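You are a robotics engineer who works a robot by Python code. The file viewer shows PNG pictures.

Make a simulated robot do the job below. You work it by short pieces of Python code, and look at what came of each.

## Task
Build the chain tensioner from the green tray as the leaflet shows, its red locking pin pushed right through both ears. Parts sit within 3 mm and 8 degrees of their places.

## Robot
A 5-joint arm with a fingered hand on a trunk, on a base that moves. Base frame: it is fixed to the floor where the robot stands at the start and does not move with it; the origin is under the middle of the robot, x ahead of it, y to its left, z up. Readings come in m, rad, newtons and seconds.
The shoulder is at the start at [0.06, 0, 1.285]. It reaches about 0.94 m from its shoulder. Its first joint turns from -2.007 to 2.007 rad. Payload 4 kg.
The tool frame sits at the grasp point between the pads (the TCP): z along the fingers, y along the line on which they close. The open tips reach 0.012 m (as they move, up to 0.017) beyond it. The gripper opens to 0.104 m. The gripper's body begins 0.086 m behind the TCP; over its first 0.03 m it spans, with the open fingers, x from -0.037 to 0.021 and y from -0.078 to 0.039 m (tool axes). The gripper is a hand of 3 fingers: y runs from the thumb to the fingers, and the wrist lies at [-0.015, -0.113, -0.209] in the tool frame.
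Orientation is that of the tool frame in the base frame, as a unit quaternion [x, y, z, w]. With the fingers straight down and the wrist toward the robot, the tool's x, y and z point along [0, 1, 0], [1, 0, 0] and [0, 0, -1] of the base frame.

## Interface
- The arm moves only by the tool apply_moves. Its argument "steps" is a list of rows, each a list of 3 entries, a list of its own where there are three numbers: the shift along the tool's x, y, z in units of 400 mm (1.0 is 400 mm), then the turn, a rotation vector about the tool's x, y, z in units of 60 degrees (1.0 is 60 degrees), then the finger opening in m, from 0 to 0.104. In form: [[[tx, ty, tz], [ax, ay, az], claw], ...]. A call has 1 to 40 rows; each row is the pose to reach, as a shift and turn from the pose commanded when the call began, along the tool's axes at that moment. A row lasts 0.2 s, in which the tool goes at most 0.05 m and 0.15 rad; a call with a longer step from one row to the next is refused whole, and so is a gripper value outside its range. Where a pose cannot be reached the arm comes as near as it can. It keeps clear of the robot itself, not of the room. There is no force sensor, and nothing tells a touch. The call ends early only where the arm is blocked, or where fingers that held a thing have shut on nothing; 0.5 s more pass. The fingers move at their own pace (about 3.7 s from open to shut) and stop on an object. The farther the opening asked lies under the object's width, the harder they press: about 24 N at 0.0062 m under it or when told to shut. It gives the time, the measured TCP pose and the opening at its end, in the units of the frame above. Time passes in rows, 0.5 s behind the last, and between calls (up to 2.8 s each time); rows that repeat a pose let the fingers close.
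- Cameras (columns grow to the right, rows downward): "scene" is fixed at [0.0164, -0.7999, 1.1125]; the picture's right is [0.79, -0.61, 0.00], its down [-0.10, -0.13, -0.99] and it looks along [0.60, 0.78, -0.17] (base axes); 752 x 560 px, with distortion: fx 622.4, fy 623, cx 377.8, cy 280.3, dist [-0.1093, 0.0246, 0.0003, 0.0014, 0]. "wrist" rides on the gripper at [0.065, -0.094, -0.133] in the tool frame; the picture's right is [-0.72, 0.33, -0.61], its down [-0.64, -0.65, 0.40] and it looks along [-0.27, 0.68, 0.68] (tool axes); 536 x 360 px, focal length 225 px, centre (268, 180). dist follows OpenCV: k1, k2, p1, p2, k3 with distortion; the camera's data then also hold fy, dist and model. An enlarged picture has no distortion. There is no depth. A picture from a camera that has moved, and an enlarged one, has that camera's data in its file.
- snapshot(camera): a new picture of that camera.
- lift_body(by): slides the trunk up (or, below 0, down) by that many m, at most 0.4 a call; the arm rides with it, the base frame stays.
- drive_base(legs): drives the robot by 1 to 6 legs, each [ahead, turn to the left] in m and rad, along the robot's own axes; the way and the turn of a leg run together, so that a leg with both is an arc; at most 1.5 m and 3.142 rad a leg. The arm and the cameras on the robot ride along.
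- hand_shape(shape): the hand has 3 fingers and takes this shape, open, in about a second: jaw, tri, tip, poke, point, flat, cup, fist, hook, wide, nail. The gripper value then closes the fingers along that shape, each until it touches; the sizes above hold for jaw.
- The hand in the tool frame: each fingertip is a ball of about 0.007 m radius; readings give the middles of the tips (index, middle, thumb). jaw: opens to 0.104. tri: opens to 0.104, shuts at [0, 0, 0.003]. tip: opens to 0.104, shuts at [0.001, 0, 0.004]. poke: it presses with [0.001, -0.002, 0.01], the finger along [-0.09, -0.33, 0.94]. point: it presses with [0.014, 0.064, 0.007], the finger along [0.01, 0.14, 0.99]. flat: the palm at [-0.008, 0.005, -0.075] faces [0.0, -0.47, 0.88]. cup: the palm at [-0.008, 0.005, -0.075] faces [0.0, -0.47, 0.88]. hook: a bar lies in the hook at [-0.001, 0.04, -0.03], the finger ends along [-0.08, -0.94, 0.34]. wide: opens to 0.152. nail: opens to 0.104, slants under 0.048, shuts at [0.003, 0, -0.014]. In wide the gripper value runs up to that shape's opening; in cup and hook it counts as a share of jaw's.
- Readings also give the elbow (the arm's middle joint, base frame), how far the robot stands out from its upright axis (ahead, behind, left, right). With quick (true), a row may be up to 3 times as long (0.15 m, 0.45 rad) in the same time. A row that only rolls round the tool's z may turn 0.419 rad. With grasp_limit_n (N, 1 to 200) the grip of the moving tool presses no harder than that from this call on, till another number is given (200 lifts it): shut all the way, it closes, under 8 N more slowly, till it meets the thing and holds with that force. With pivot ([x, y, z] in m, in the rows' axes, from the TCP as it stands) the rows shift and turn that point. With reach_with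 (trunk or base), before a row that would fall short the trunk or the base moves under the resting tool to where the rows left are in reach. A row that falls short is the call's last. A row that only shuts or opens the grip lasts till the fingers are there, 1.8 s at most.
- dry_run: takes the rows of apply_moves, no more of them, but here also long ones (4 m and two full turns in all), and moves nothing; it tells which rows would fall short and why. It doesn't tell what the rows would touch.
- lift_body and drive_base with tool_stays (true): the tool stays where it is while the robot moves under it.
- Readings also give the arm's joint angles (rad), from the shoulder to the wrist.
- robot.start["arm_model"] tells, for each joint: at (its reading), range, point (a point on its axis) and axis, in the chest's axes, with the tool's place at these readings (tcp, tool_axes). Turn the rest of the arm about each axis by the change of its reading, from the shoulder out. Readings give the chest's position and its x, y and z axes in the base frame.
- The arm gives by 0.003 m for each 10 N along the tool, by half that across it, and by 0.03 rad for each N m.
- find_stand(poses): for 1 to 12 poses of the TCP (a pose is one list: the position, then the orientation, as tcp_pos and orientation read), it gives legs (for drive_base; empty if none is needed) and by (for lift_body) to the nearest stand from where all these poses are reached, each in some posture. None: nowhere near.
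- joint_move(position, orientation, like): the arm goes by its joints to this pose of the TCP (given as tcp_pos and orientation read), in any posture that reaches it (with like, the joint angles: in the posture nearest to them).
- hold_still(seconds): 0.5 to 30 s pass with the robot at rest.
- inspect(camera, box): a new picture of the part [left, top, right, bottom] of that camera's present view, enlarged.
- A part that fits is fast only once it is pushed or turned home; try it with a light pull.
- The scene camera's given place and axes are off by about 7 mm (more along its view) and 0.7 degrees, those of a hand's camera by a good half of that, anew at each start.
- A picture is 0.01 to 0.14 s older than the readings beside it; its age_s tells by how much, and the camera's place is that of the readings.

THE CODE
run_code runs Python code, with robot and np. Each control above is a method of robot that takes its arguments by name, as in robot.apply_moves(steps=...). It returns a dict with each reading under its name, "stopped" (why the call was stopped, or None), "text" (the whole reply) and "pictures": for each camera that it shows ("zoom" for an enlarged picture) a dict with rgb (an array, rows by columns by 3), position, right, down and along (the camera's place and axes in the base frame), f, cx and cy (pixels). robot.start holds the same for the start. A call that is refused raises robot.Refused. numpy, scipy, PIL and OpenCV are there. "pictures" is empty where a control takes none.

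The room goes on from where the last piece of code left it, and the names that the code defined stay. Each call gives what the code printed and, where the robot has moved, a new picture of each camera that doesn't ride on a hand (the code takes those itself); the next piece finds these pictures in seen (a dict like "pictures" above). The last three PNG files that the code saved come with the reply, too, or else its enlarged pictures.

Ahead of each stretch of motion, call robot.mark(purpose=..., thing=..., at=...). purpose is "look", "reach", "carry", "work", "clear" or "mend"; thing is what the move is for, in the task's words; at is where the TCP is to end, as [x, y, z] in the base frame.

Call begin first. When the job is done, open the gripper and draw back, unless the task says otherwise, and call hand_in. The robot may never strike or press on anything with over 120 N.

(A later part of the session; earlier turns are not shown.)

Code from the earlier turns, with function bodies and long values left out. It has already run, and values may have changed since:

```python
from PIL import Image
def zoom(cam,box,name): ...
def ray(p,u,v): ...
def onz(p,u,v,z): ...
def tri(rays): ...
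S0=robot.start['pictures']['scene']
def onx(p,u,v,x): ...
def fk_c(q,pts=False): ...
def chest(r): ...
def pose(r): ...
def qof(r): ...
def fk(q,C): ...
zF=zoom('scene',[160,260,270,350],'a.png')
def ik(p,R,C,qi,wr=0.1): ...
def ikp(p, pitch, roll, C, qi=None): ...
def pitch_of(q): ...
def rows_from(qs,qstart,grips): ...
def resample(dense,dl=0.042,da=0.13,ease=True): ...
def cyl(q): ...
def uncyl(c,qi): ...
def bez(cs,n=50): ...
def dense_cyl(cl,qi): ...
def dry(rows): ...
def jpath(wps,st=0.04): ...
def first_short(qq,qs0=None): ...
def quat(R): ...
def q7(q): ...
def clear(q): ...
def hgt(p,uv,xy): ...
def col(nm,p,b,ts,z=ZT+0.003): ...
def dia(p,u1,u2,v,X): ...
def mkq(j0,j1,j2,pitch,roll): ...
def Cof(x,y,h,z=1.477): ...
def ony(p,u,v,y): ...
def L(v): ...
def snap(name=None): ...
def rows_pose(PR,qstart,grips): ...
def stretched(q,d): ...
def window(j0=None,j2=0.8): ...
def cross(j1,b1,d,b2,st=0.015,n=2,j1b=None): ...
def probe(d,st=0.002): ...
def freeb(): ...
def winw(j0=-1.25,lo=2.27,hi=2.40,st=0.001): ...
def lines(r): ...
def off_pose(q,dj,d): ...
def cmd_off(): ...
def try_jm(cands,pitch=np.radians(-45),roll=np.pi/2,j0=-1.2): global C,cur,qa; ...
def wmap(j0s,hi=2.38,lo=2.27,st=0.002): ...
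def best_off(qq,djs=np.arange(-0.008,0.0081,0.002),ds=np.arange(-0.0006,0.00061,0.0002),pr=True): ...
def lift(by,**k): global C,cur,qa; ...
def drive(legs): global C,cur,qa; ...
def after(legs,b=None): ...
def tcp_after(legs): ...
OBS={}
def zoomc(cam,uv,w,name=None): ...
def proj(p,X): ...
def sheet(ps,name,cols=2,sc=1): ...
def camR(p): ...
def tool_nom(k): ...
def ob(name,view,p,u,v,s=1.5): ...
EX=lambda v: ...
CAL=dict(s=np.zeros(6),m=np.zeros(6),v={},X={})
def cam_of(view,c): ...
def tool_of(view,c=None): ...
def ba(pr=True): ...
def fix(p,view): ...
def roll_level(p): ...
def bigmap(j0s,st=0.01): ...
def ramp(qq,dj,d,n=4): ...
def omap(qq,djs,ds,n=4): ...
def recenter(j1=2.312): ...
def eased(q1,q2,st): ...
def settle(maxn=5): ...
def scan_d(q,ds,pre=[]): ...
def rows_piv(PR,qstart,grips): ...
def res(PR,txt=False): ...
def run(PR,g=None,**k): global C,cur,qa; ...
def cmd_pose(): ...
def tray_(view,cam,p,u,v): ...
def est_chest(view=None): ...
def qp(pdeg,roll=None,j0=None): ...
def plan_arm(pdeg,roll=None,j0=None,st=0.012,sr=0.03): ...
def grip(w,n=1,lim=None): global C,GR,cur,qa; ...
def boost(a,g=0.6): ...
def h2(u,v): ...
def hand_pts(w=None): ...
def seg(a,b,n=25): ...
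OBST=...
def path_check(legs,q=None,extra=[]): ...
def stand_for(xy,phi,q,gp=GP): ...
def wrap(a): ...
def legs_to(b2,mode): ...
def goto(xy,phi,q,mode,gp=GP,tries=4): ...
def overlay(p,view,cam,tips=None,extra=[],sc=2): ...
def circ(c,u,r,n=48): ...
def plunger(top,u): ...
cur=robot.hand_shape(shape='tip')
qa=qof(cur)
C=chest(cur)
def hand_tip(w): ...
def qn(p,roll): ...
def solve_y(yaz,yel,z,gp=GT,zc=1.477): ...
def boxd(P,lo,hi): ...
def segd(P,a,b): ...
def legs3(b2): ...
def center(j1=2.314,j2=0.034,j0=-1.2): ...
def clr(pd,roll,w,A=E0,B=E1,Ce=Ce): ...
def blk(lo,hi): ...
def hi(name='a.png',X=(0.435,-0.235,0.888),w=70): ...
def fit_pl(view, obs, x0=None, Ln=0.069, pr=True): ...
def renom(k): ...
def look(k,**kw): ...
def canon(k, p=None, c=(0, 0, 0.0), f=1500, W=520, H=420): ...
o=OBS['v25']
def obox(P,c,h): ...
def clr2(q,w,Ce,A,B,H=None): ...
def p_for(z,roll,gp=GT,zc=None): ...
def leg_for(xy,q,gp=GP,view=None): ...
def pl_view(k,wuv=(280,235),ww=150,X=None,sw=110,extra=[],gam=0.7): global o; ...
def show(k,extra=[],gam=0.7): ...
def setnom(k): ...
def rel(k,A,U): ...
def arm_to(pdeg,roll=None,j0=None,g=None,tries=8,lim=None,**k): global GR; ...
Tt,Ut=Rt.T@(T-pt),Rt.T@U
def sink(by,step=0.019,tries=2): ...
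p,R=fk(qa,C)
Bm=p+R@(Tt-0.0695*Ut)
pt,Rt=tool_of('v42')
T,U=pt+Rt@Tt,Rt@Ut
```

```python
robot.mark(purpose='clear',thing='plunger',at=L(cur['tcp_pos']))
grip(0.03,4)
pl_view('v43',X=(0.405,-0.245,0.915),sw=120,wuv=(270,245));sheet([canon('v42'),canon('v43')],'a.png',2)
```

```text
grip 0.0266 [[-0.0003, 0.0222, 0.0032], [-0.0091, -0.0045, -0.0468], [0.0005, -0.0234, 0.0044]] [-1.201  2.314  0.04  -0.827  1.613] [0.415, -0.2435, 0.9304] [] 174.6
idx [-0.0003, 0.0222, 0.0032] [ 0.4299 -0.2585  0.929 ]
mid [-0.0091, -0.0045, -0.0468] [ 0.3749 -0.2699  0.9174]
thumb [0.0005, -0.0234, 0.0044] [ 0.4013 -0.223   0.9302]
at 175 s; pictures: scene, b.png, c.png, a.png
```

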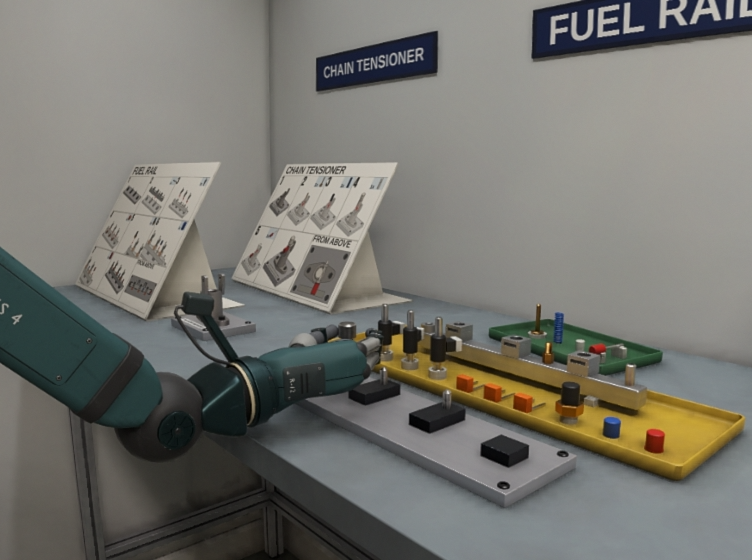

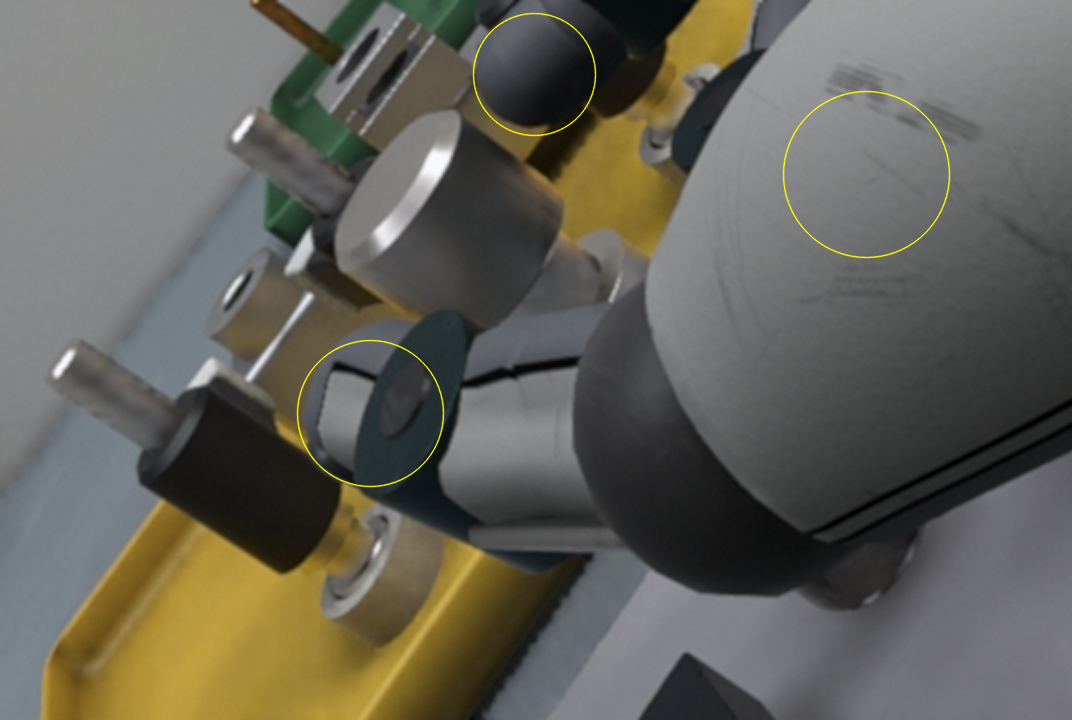

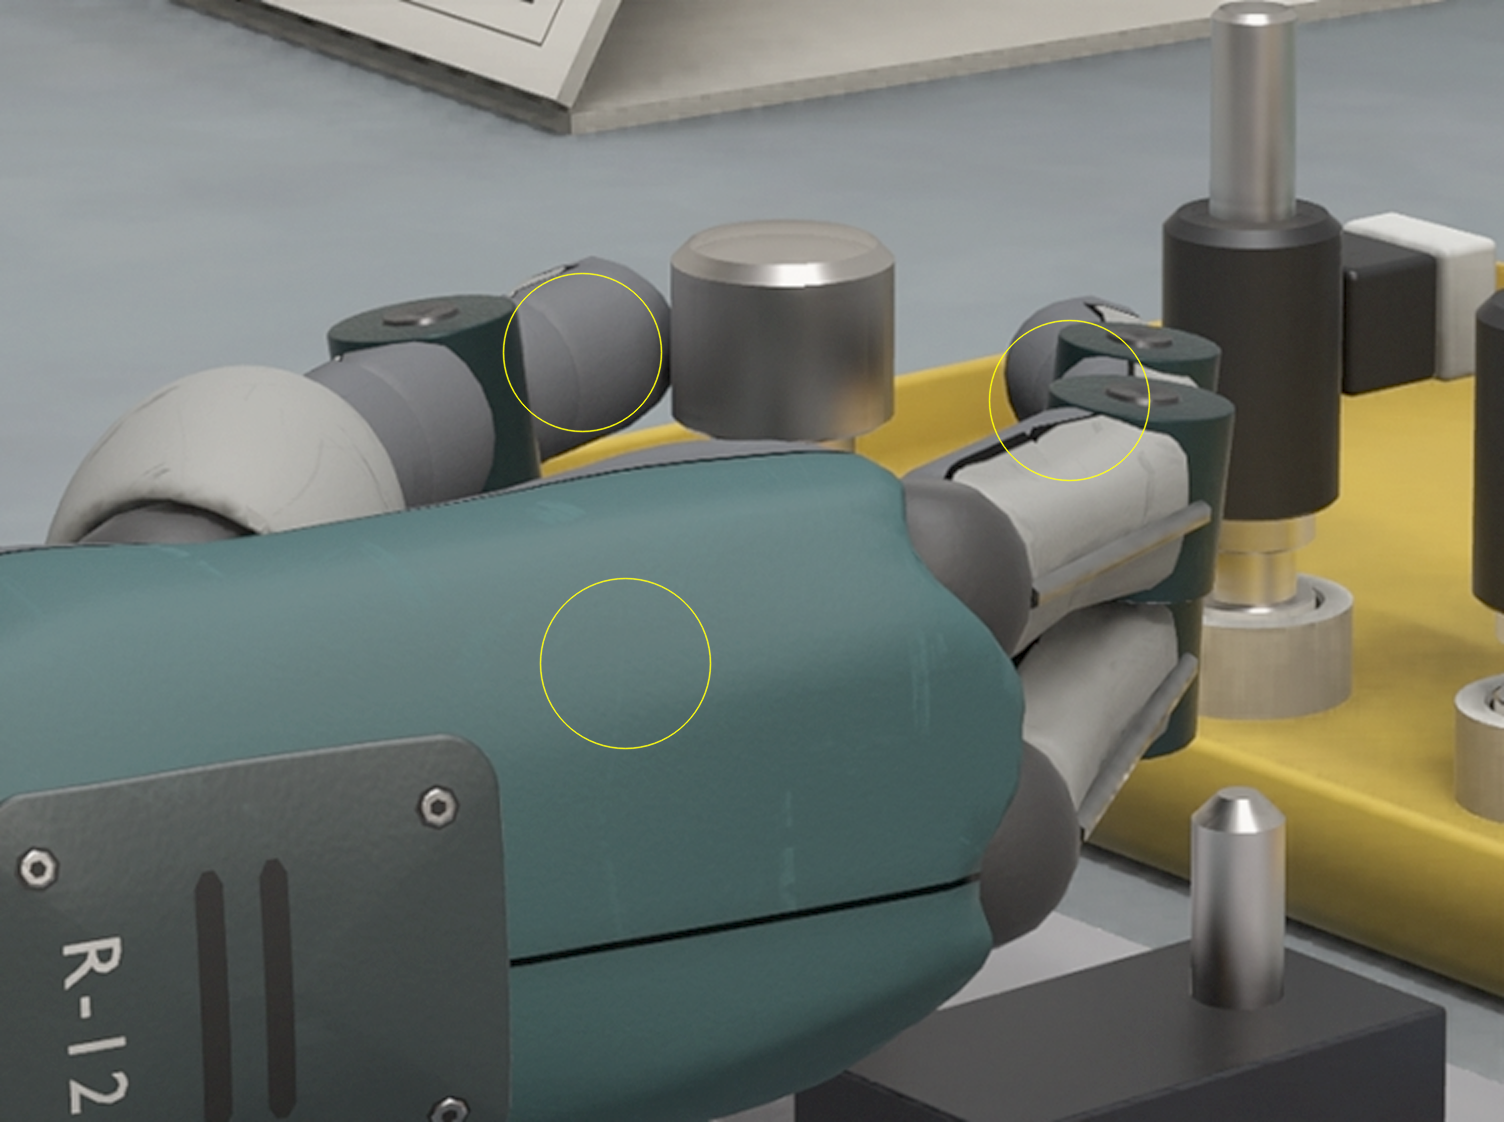

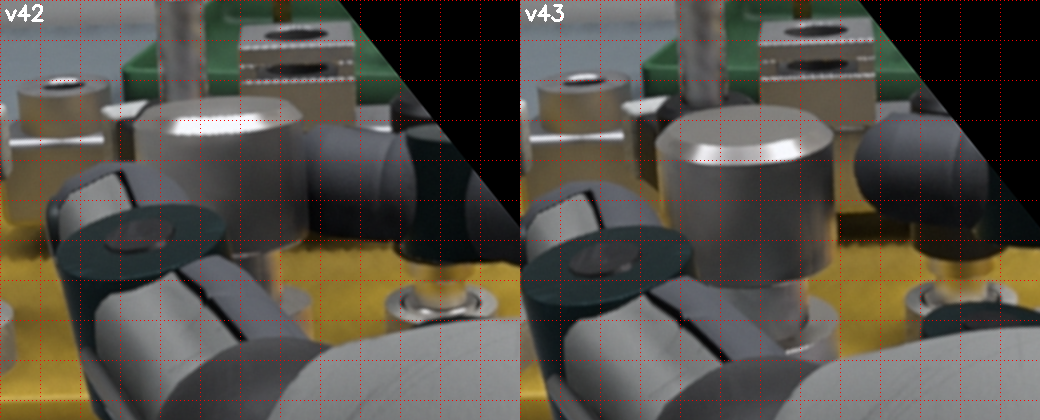

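```python
PLT=tri([ray(fix(o['s'],'S'),783/2,243/2),ray(fix(o['wz'],'v43'),385/2,180/2)]);print(PLT)
robot.mark(purpose='clear',thing='plunger',at=L(np.array(cur['tcp_pos'])+[0,0,0.093]))
grip(0.048,1)
lift(0.093)
pl_view('v44',X=(0.405,-0.245,0.905),sw=120,wuv=(300,290))
for k,v in OBST.items():print(k,v.shape,v.min(0).round(3),v.max(0).round(3))
print(cur['text'])
```

```text
(array([ 0.4111, -0.2407,  0.9416]), [np.float64(0.000884449869772204), np.float64(0.0008844498697721755)])
grip 0.0478 [[-0.0001, 0.0312, 0.0034], [-0.0091, -0.0032, -0.0469], [-0.0011, -0.0327, 0.0033]] [-1.201  2.314  0.04  -0.827  1.613] [0.415, -0.2435, 0.9304] [] 175.4
lift 0.093 [-1.203  2.316  0.037 -0.827  1.613] [0.4143, -0.2417, 0.9341] [-0.3437, -0.2629, 1.3884] [-0.901, 0.089] ["stopped: the arm was blocked (arm near the robot's body); the commanded pose is now the measured one"]
idx [-0.0001, 0.0312, 0.0034] [ 0.4361 -0.2637  0.9339]
mid [-0.0091, -0.0032, -0.0469] [ 0.3759 -0.2695  0.9221]
thumb [-0.0011, -0.0327, 0.0033] [ 0.3947 -0.2149  0.9334]
leafFR (50, 3) [0.334 0.248 0.86 ] [0.476 0.66  1.125]
leafCT (50, 3) [0.622 0.102 0.86 ] [0.761 0.55  1.125]
inj (24, 3) [ 0.518 -0.27   0.86 ] [ 0.523 -0.172  0.937]
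rail (25, 3) [ 0.605 -0.49   0.911] [ 0.62  -0.15   0.911]
housing (24, 3) [0.383 0.113 0.88 ] [0.419 0.142 0.948]
wall (320, 3) [ 0.85 -0.6   0.9 ] [0.915 0.52  1.05 ]
clock: 176.3
tcp_pos: [0.4143, -0.2417, 0.9341]
orientation: [0.644, 0.234, 0.683, -0.254]
gripper_width: 0.0478
shape: tip
fingertips: [[-0.0001, 0.0312, 0.0034], [-0.0091, -0.0032, -0.0469], [-0.0011, -0.0327, 0.0033]]
joint angles: [-1.203, 2.316, 0.0, 0.037, 0.0, -0.827, 1.613]
elbow: [-0.097, -0.3067, 1.1296]
trunk travel left (down, up): [-0.901, 0.089]
robot x, y, heading: [-0.3482, -0.2631, -1.149]
stands out: [0.358, 0.286, 0.722, 0.326]
chest position: [-0.3437, -0.2629, 1.3884]
chest axes: [[0.4119, -0.9112, -0.0001], [0.9112, 0.4119, -0.0007], [0.0007, 0.0002, 1.0]]
stopped: the arm was blocked (arm near the robot's body); the commanded pose is now the measured one
at 176 s; pictures: scene, a.png, b.png, c.png
```

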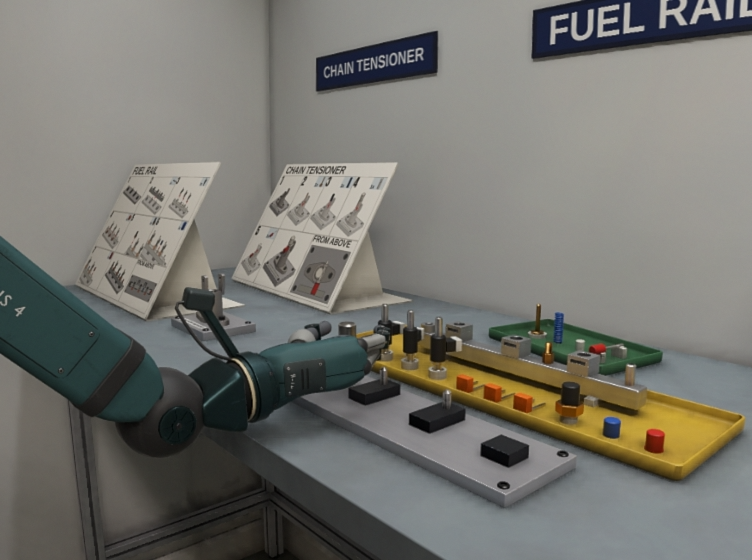

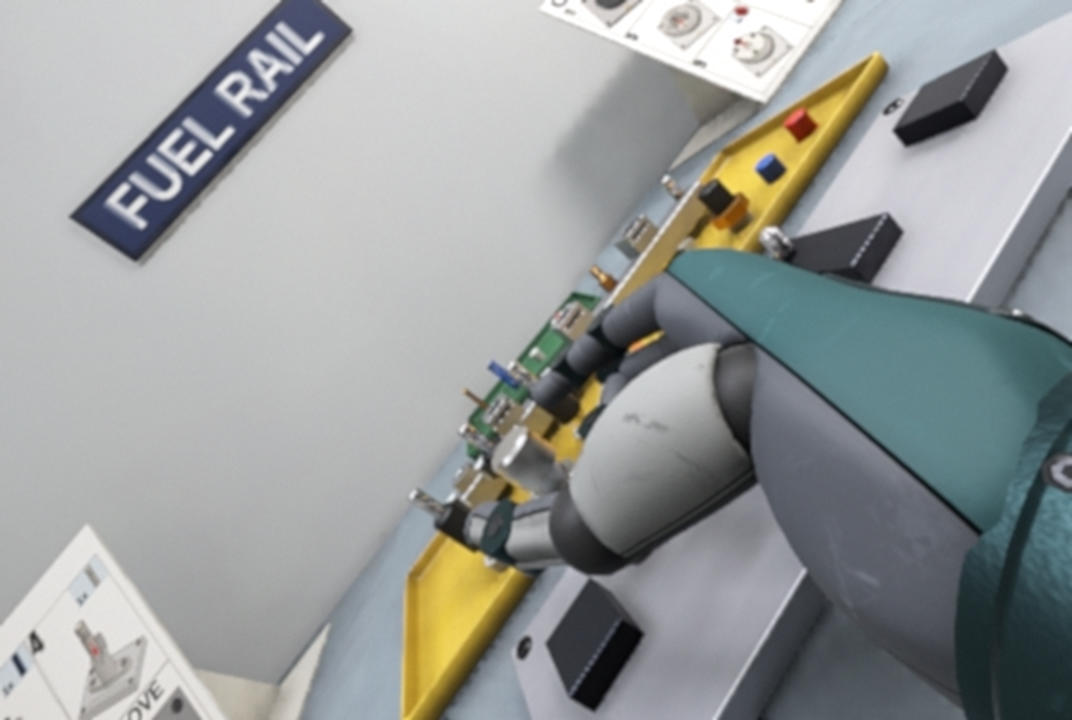

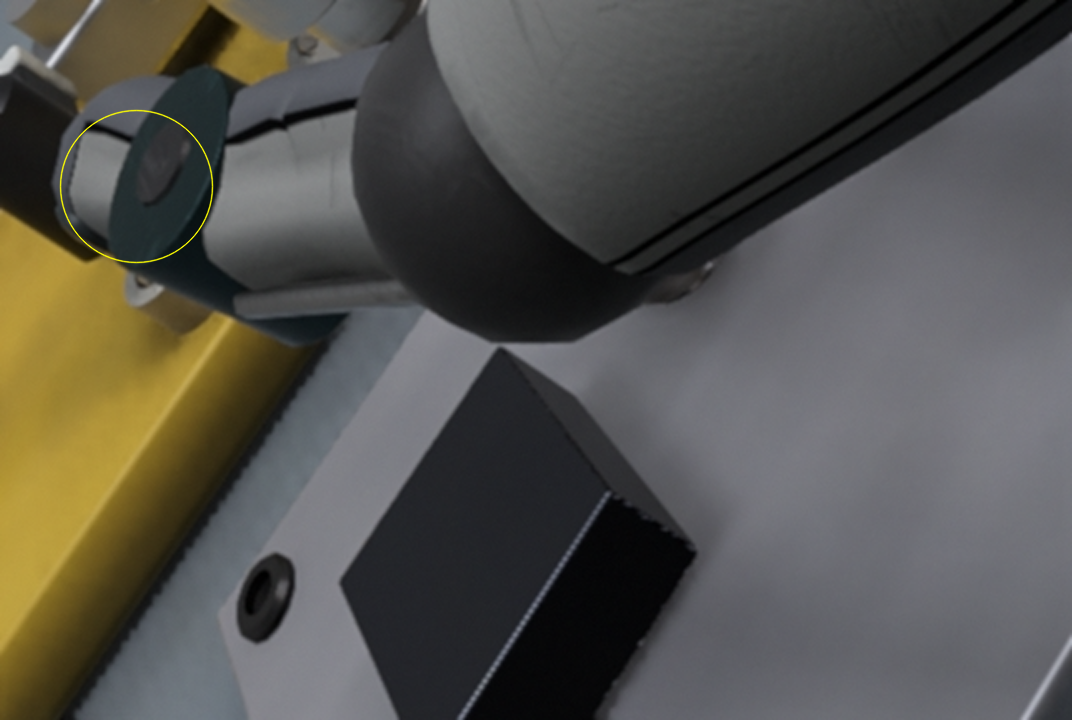

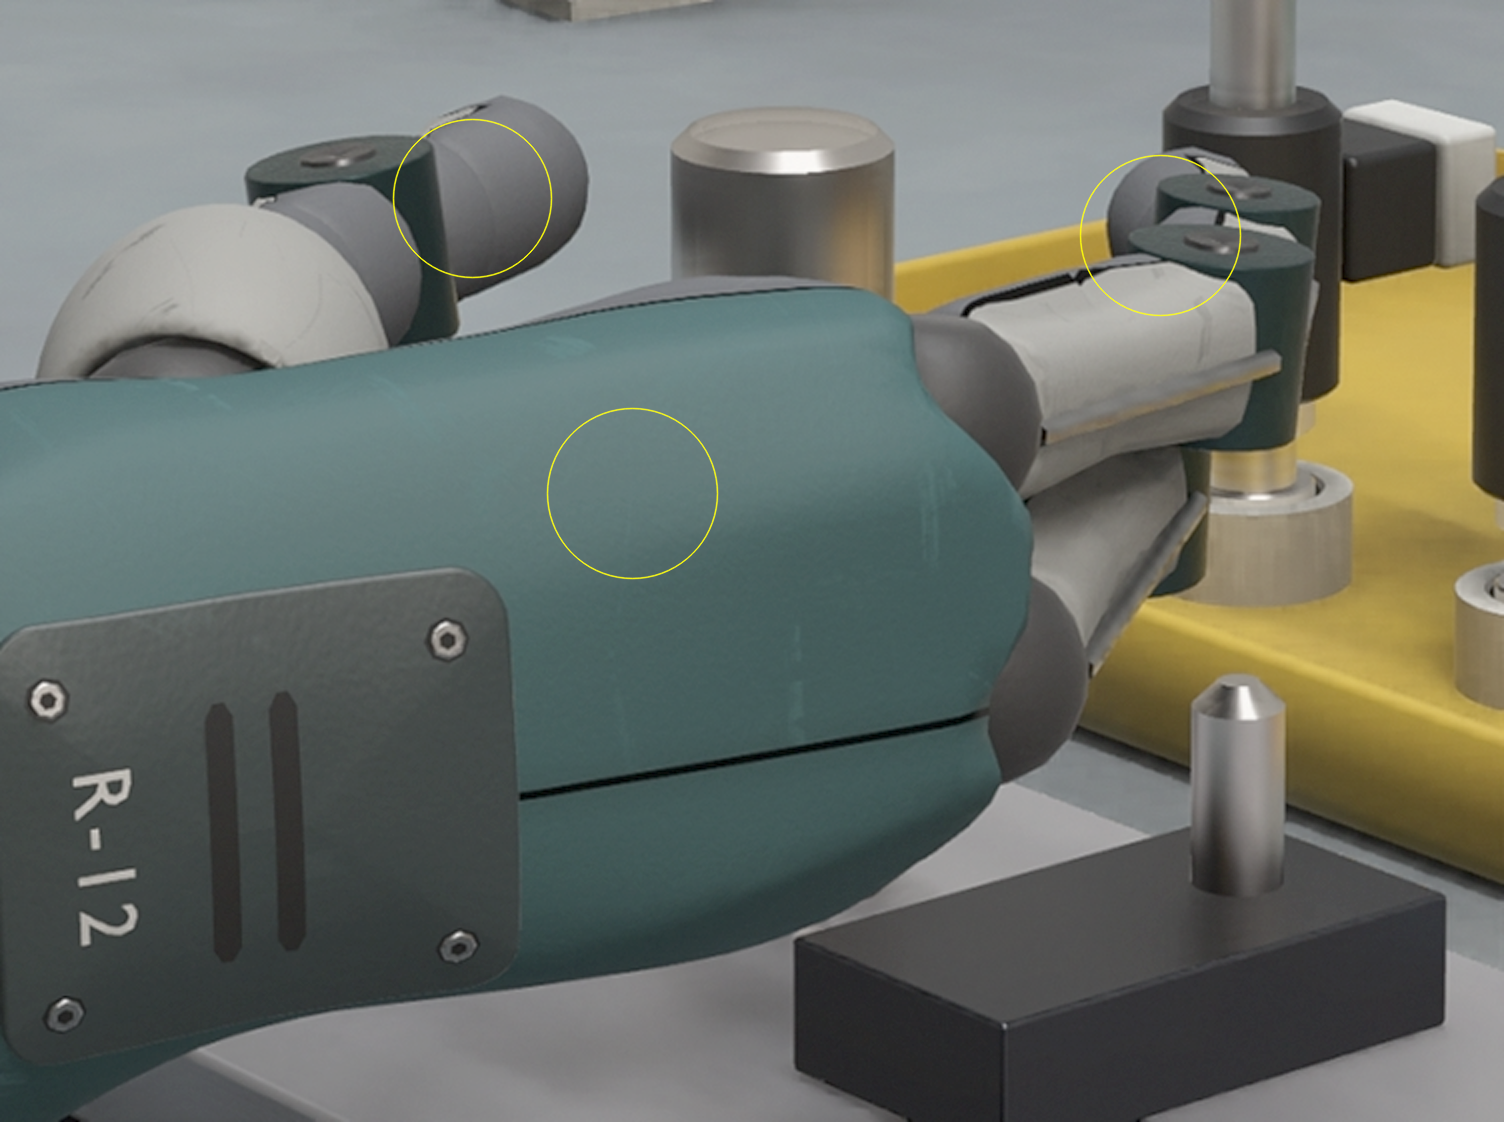

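```python
def sink(by,step=0.03,tries=2):
    zt=cur['trunk travel left (down, up)'][1]-by;bad=0;d=by
    while True:
        n=np.ceil(abs(d)/step-1e-6);lift(d/n)
        if cur['stopped']:
            bad+=1;step=min(step,0.019)
            if bad>=tries:return False
            if qa[1]<2.309:center1()
        elif n==1:return True
        d=cur['trunk travel left (down, up)'][1]-zt
        if abs(d)<0.0007:return True
def center1(j1=2.315,j2=0.034,j0=None):
    run([fk_c(q) for q in jpath([qa,mkq(qa[0] if j0 is None else j0,j1,j2,pitch_of(qa),qa[4])],0.004)])
sink(0.089)
pl_view('v45',X=(0.405,-0.245,0.905),sw=120,wuv=(350,300))
zH=zoomc('scene',proj(fix(S0,'S'),np.array([0.401,0.125,0.915])),90);Image.fromarray((255*(np.array(zH['rgb'])/255.)**0.7).astype(np.uint8)).resize((1504,1120),Image.LANCZOS).save('b.png')
```

```text
lift 0.029666666666666664 [-1.203  2.314  0.037 -0.826  1.613] [0.4137, -0.2438, 0.9642] [-0.3442, -0.2645, 1.4172] [-0.931, 0.059] []
lift 0.0295 [-1.203  2.316  0.035 -0.826  1.613] [0.4148, -0.2428, 0.993] [-0.3442, -0.2634, 1.4471] [-0.96, 0.03] []
lift 0.03 [-1.203  2.318  0.035 -0.826  1.613] [0.4134, -0.2425, 1.0234] [-0.3449, -0.264, 1.4772] [-0.99, 0.0] []
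idx [-0.0001, 0.0312, 0.0034] [ 0.4348 -0.264   1.0227]
mid [-0.0091, -0.0032, -0.0469] [ 0.3746 -0.2698  1.0108]
thumb [-0.0011, -0.0327, 0.0033] [ 0.3934 -0.2153  1.0221]
at 179 s; pictures: scene, a.png, c.png, b.png
```

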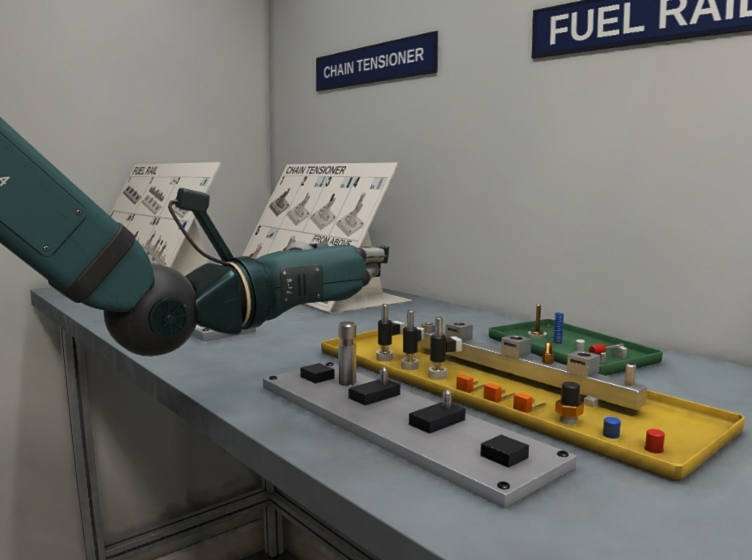

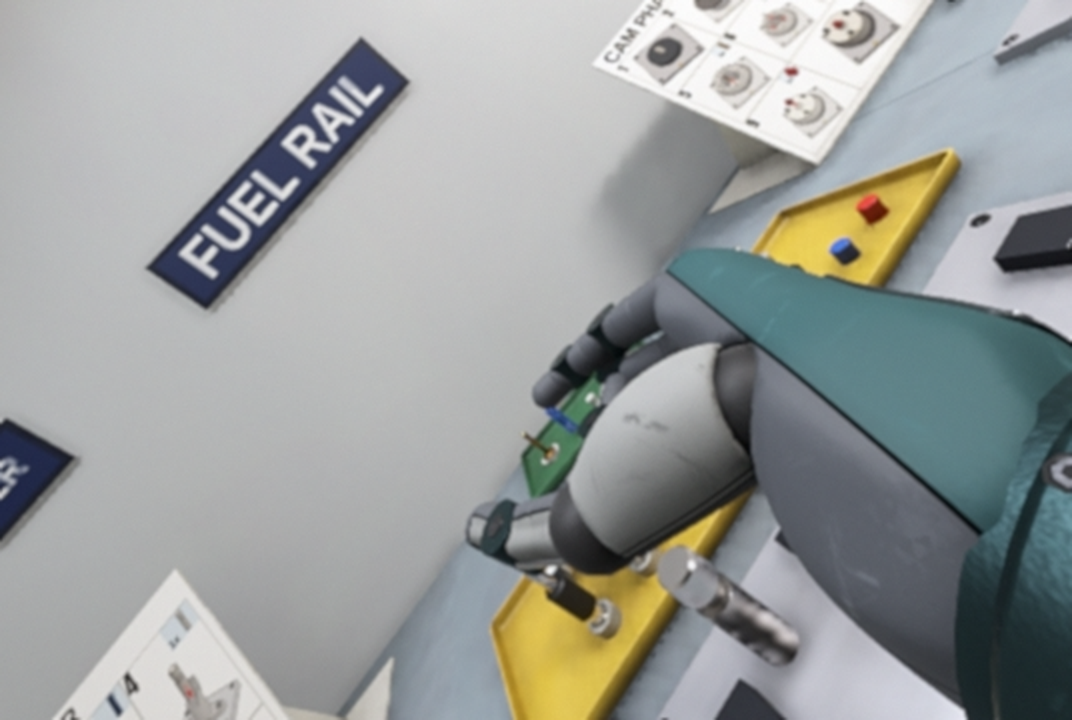

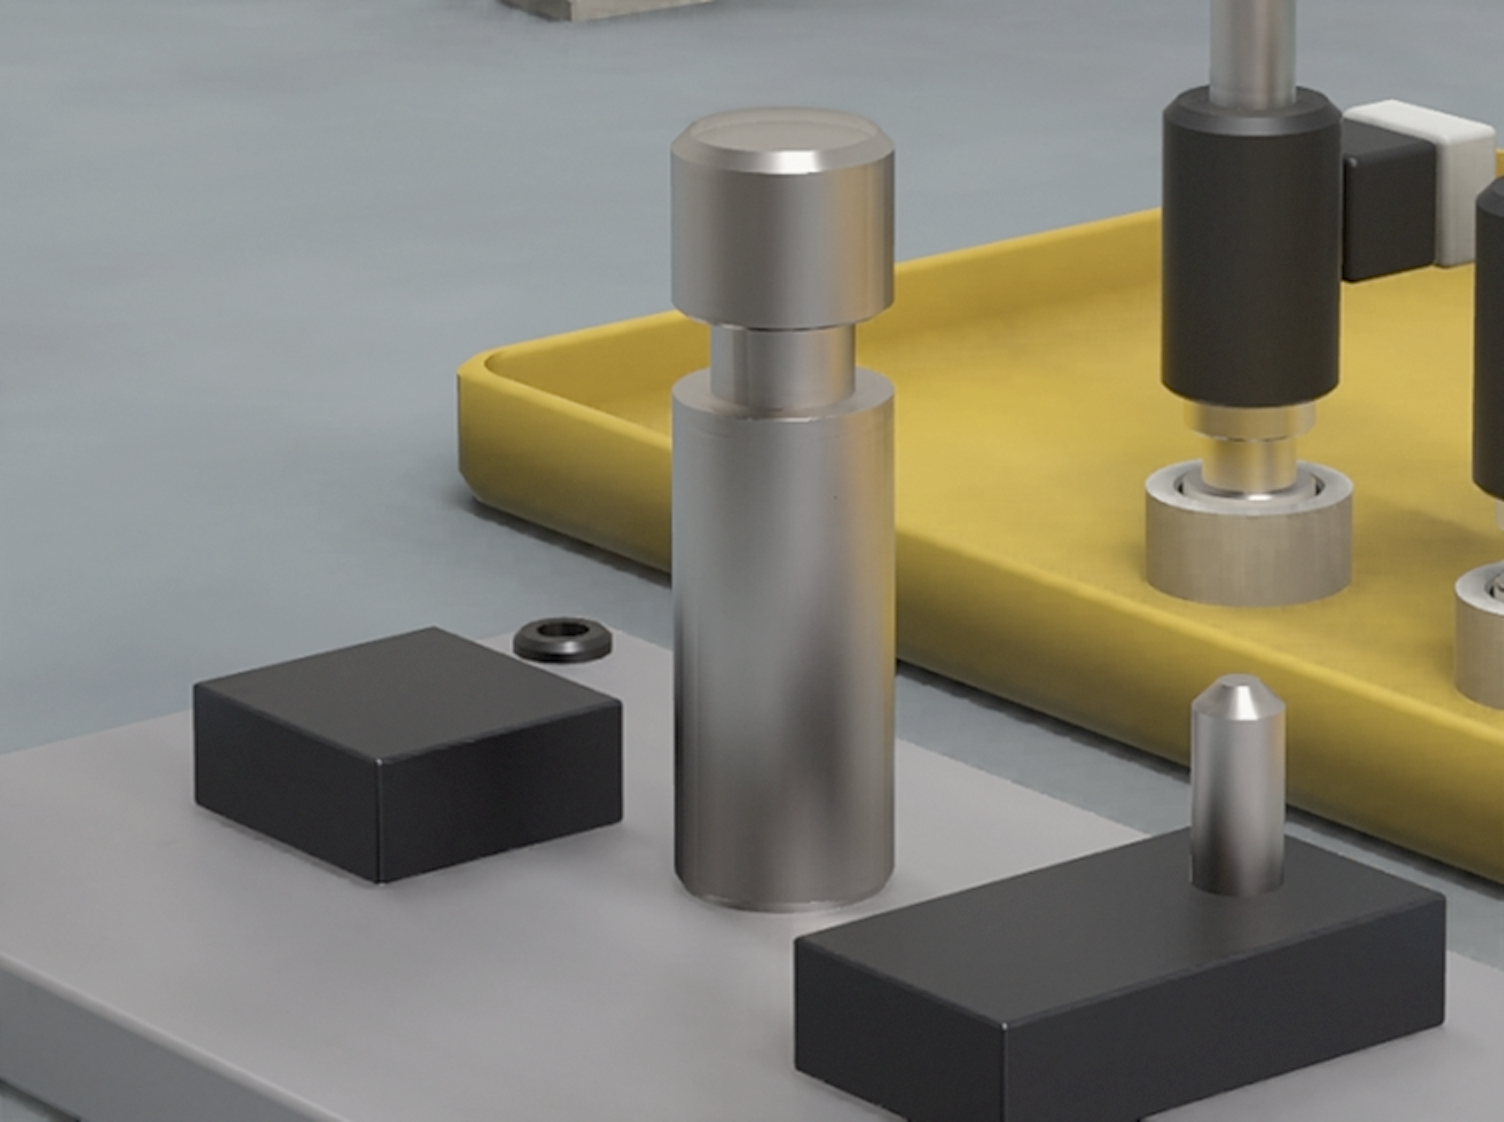

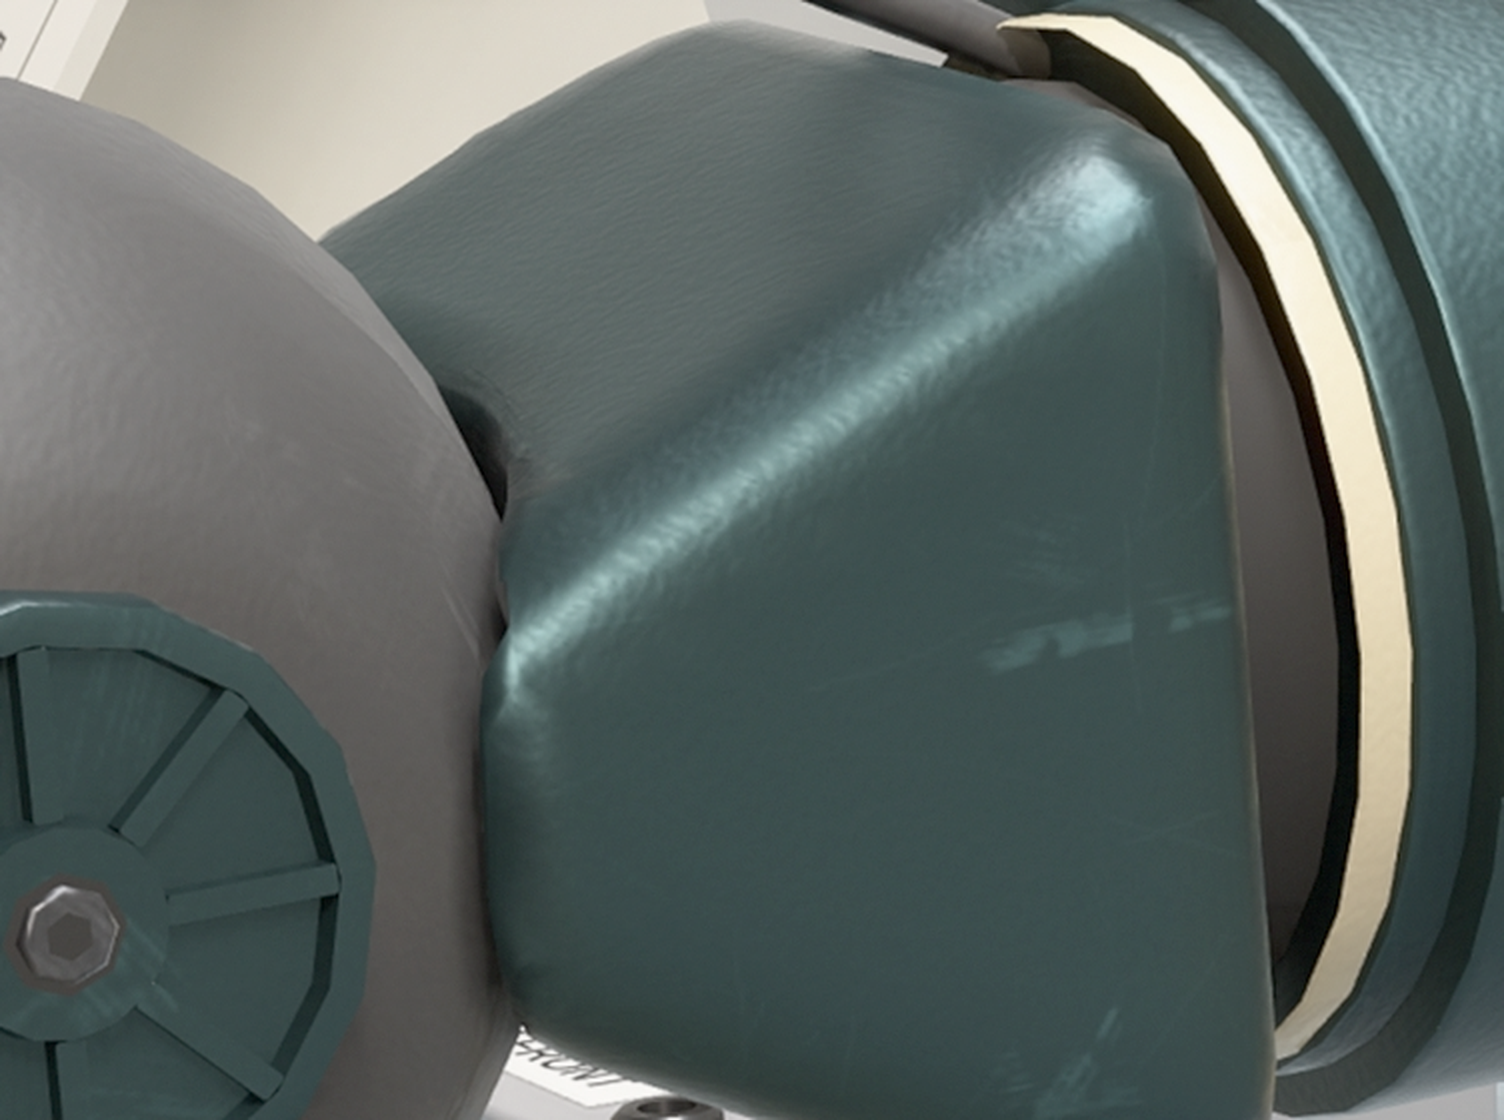

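```python
sf=fix(o['s'],'S');PLB=onz(sf,785/2,873/2,0.8726);print(PLB)
def gam(p,name,g=0.7,sc=2):
    im=np.array(p['rgb']);Image.fromarray((255*(im/255.)**g).astype(np.uint8)).resize((im.shape[1]*sc,im.shape[0]*sc),Image.LANCZOS).save(name)
zG=zoomc('scene',proj(fix(S0,'S'),np.array([0.775,-0.24,0.888])),64);gam(zG,'a.png')
gam(zF,'b.png');gam(OBS['v7']['w'],'c.png',1,3)
print({k:CAL['X'][k].round(4) for k in ('gT','spT','peg','pinR','pinT','i1','i2','i3')})
```

```text
[ 0.412  -0.2397  0.8726]
{'gT': array([ 0.7774, -0.218 ,  0.9137]), 'spT': array([ 0.7714, -0.2605,  0.9082]), 'peg': array([ 0.7651, -0.3037,  0.8783]), 'pinR': array([ 0.7267, -0.3484,  0.8807]), 'pinT': array([ 0.7891, -0.357 ,  0.88  ]), 'i1': array([ 0.5182, -0.1721,  0.938 ]), 'i2': array([ 0.5219, -0.2196,  0.938 ]), 'i3': array([ 0.5246, -0.2676,  0.9379])}
at 179 s; pictures: a.png, b.png, c.png
```

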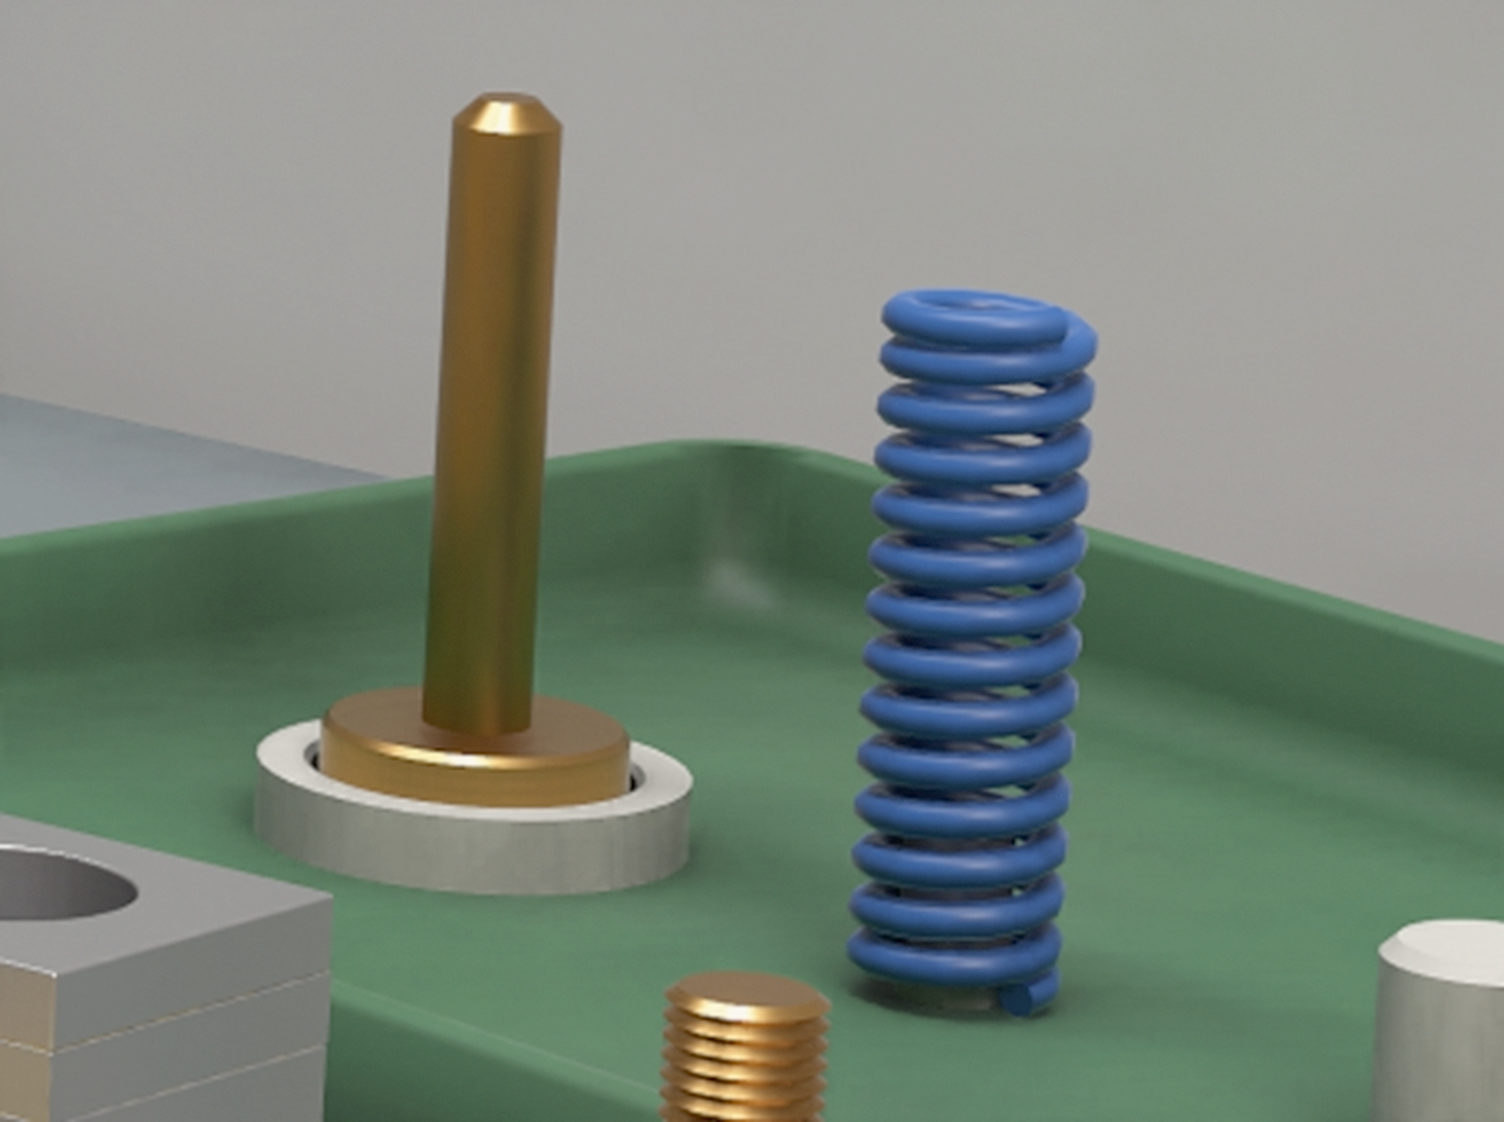

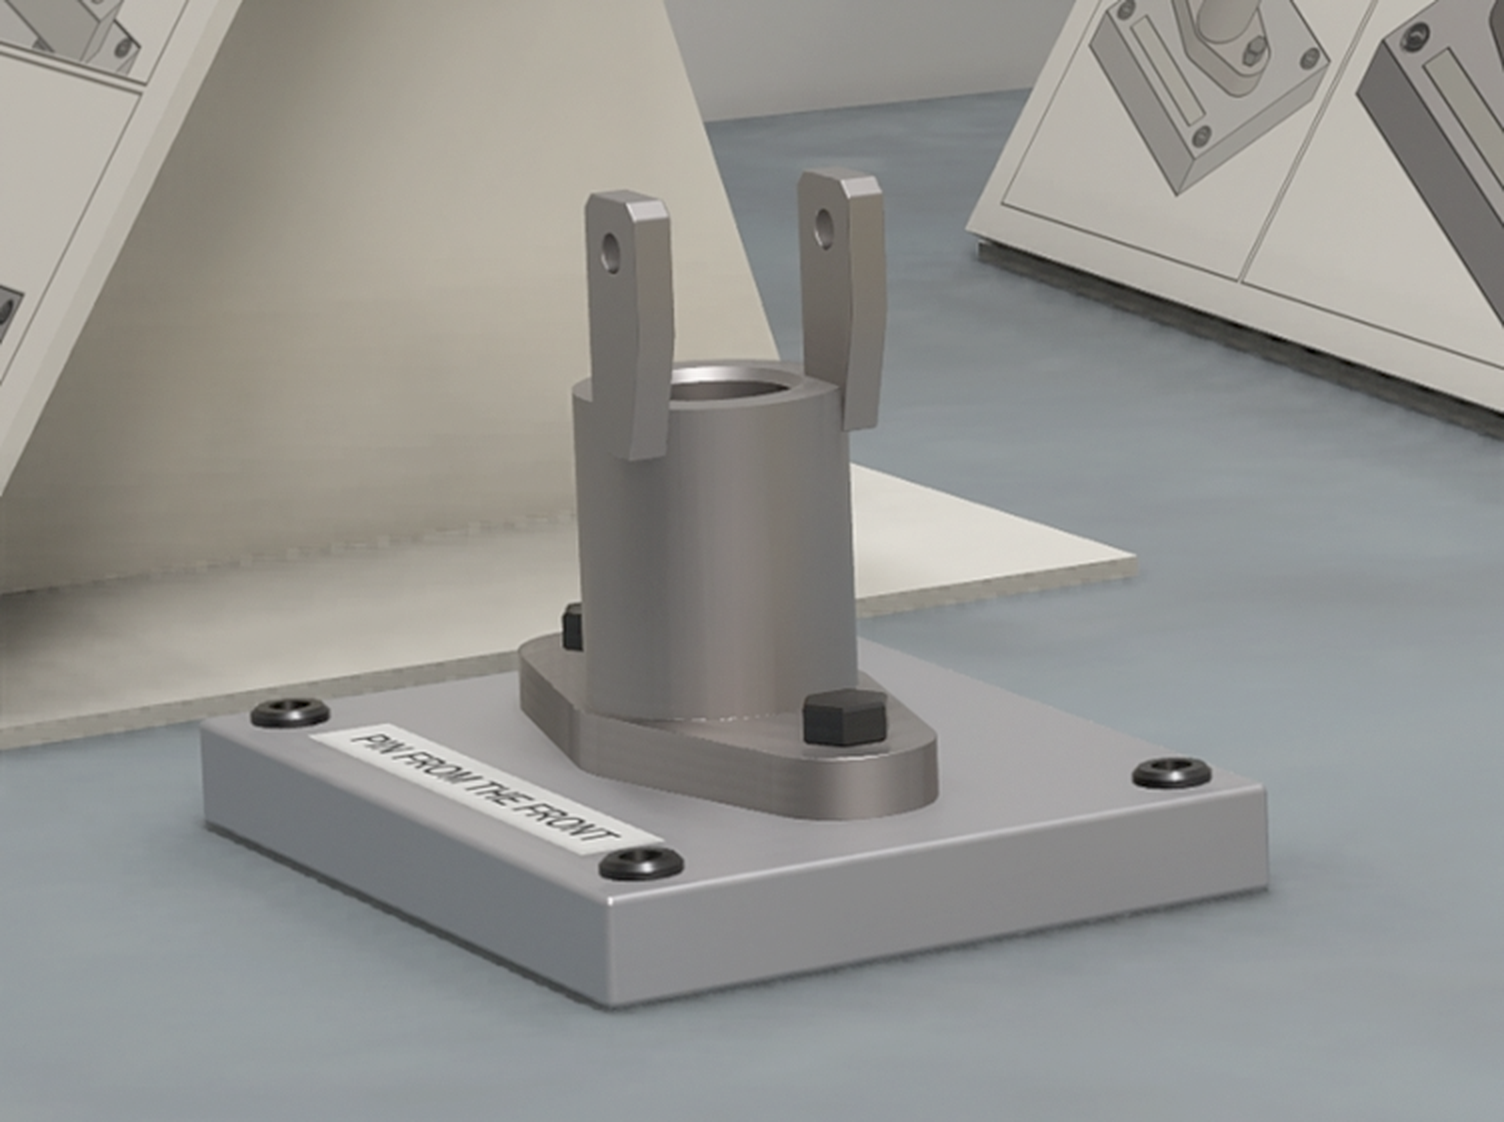

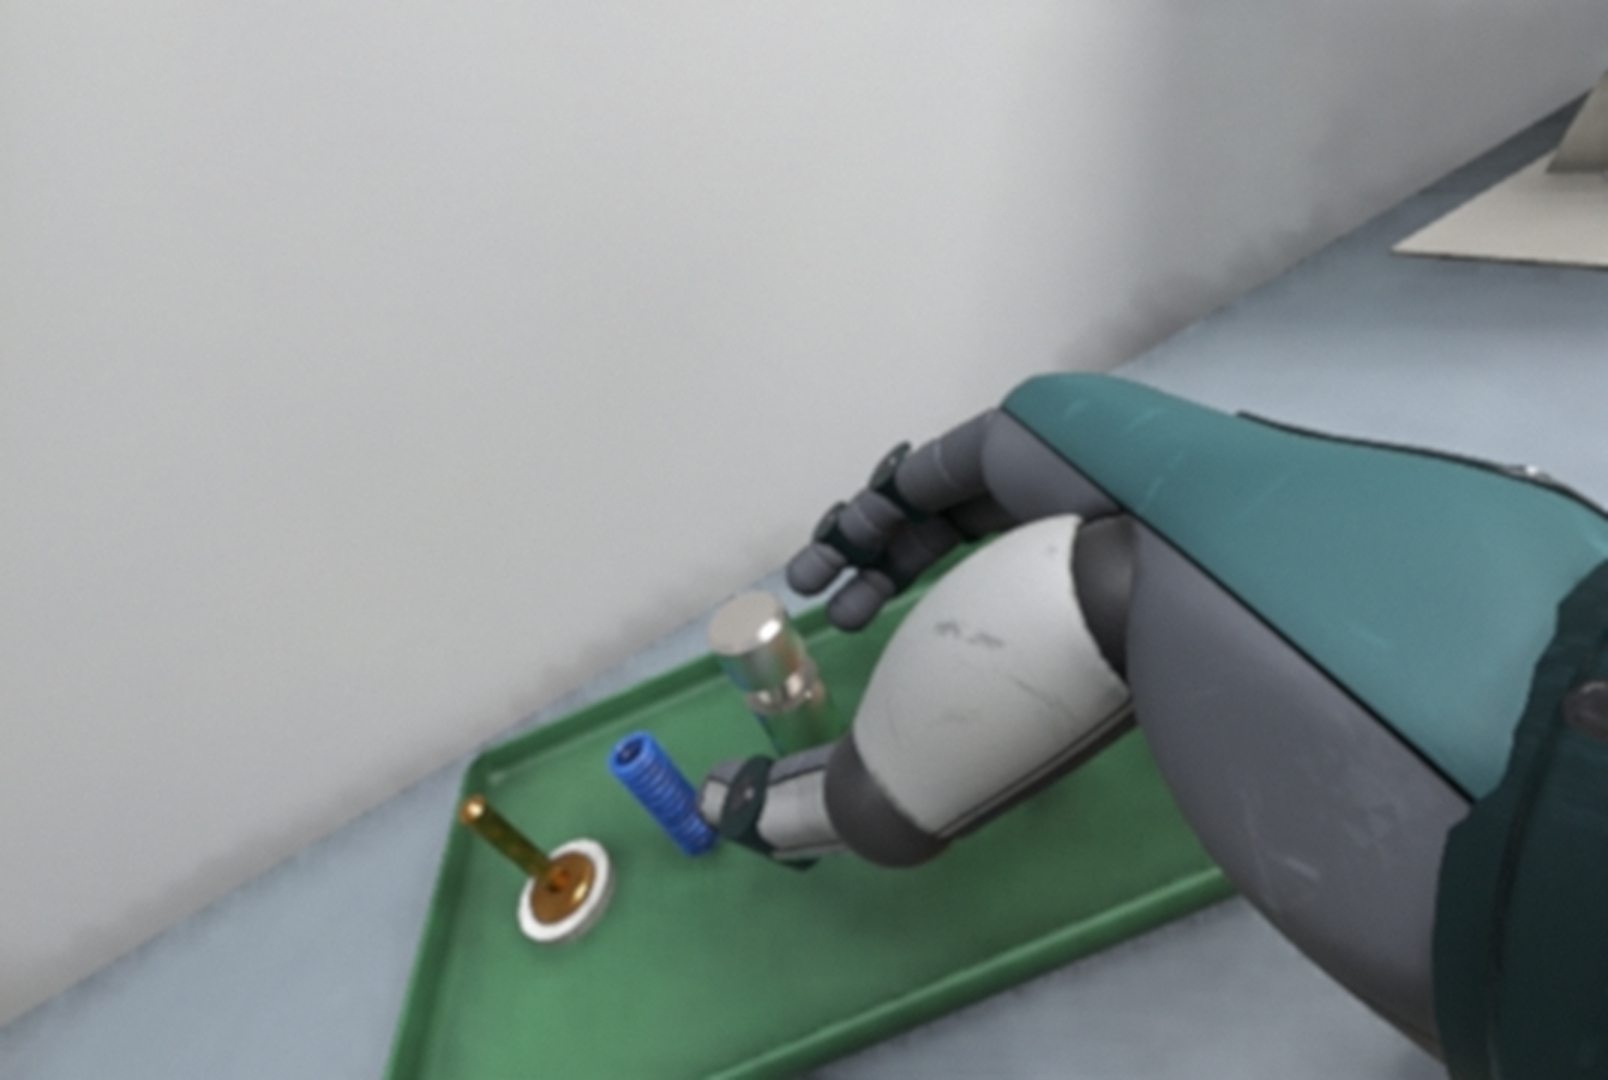

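```python
for k in ('v20','v21','v22','v23','v24','v25'):setnom(k)
pts={'DIP':{'v20':(893,617),'v27':(725,535),'v28':(745,527),'v30':(643,542),'v31':(722,527)},
     'PIP':{'v20':(1190,612),'v27':(1102,555),'v28':(1118,545),'v30':(1022,590),'v31':(1095,542)},
     'scr':{'v20':(891,303),'v27':(531,169),'v28':(553,152),'v30':(257,173),'v31':(487,162)},
     'thj':{'v20':(563,622),'v28':(382,487),'v30':(320,482),'v31':(376,514)}}
# use the screw as anchor to remove per-view position noise
S_=tri([tray_(k,'s',OBS[k]['s'],a/2,b/2) for k,(a,b) in pts['scr'].items()]+[tray_(k,'s',OBS[k]['s'],a/2,b/2) for k,(a,b) in {'v38':(457,408),'v41':(464,830),'v24':(898,206),'v35':(444,202)}.items()]);print('screw',S_)
sh={}
for k,(a,b) in pts['scr'].items():
    oo,d=tray_(k,'s',OBS[k]['s'],a/2,b/2);d/=np.linalg.norm(d);e=S_[0]-oo;sh[k]=e-d*(e@d)
for n in ('DIP','PIP','thj'):
    r=[tray_(k,'s',OBS[k]['s'],a/2,b/2) for k,(a,b) in pts[n].items()]
    t=tri([(oo+sh[k],d) for (oo,d),k in zip(r,pts[n])]);print(n,t[0],np.round(t[1],4))
```

```text
screw (array([-0.021 ,  0.0013, -0.1154]), [np.float64(0.0012565497345780451), np.float64(0.0008107336174652013), np.float64(0.0007235938282420437), np.float64(0.000350656165764417), np.float64(0.00018993108036923783), np.float64(0.00028225918804849603), np.float64(0.000657688917938177), np.float64(0.00016620002037396036), np.float64(0.0006676330921783666)])
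DIP [-0.0183  0.0033 -0.0329] [0.     0.0002 0.0003 0.0002 0.0002]
PIP [-0.0209  0.0321 -0.0314] [0.0003 0.0001 0.0005 0.0001 0.0002]
thj [-0.0085 -0.0278 -0.0174] [0.0002 0.0002 0.0003 0.0005]
at 179 s; pictures: none, as the robot has not moved
```

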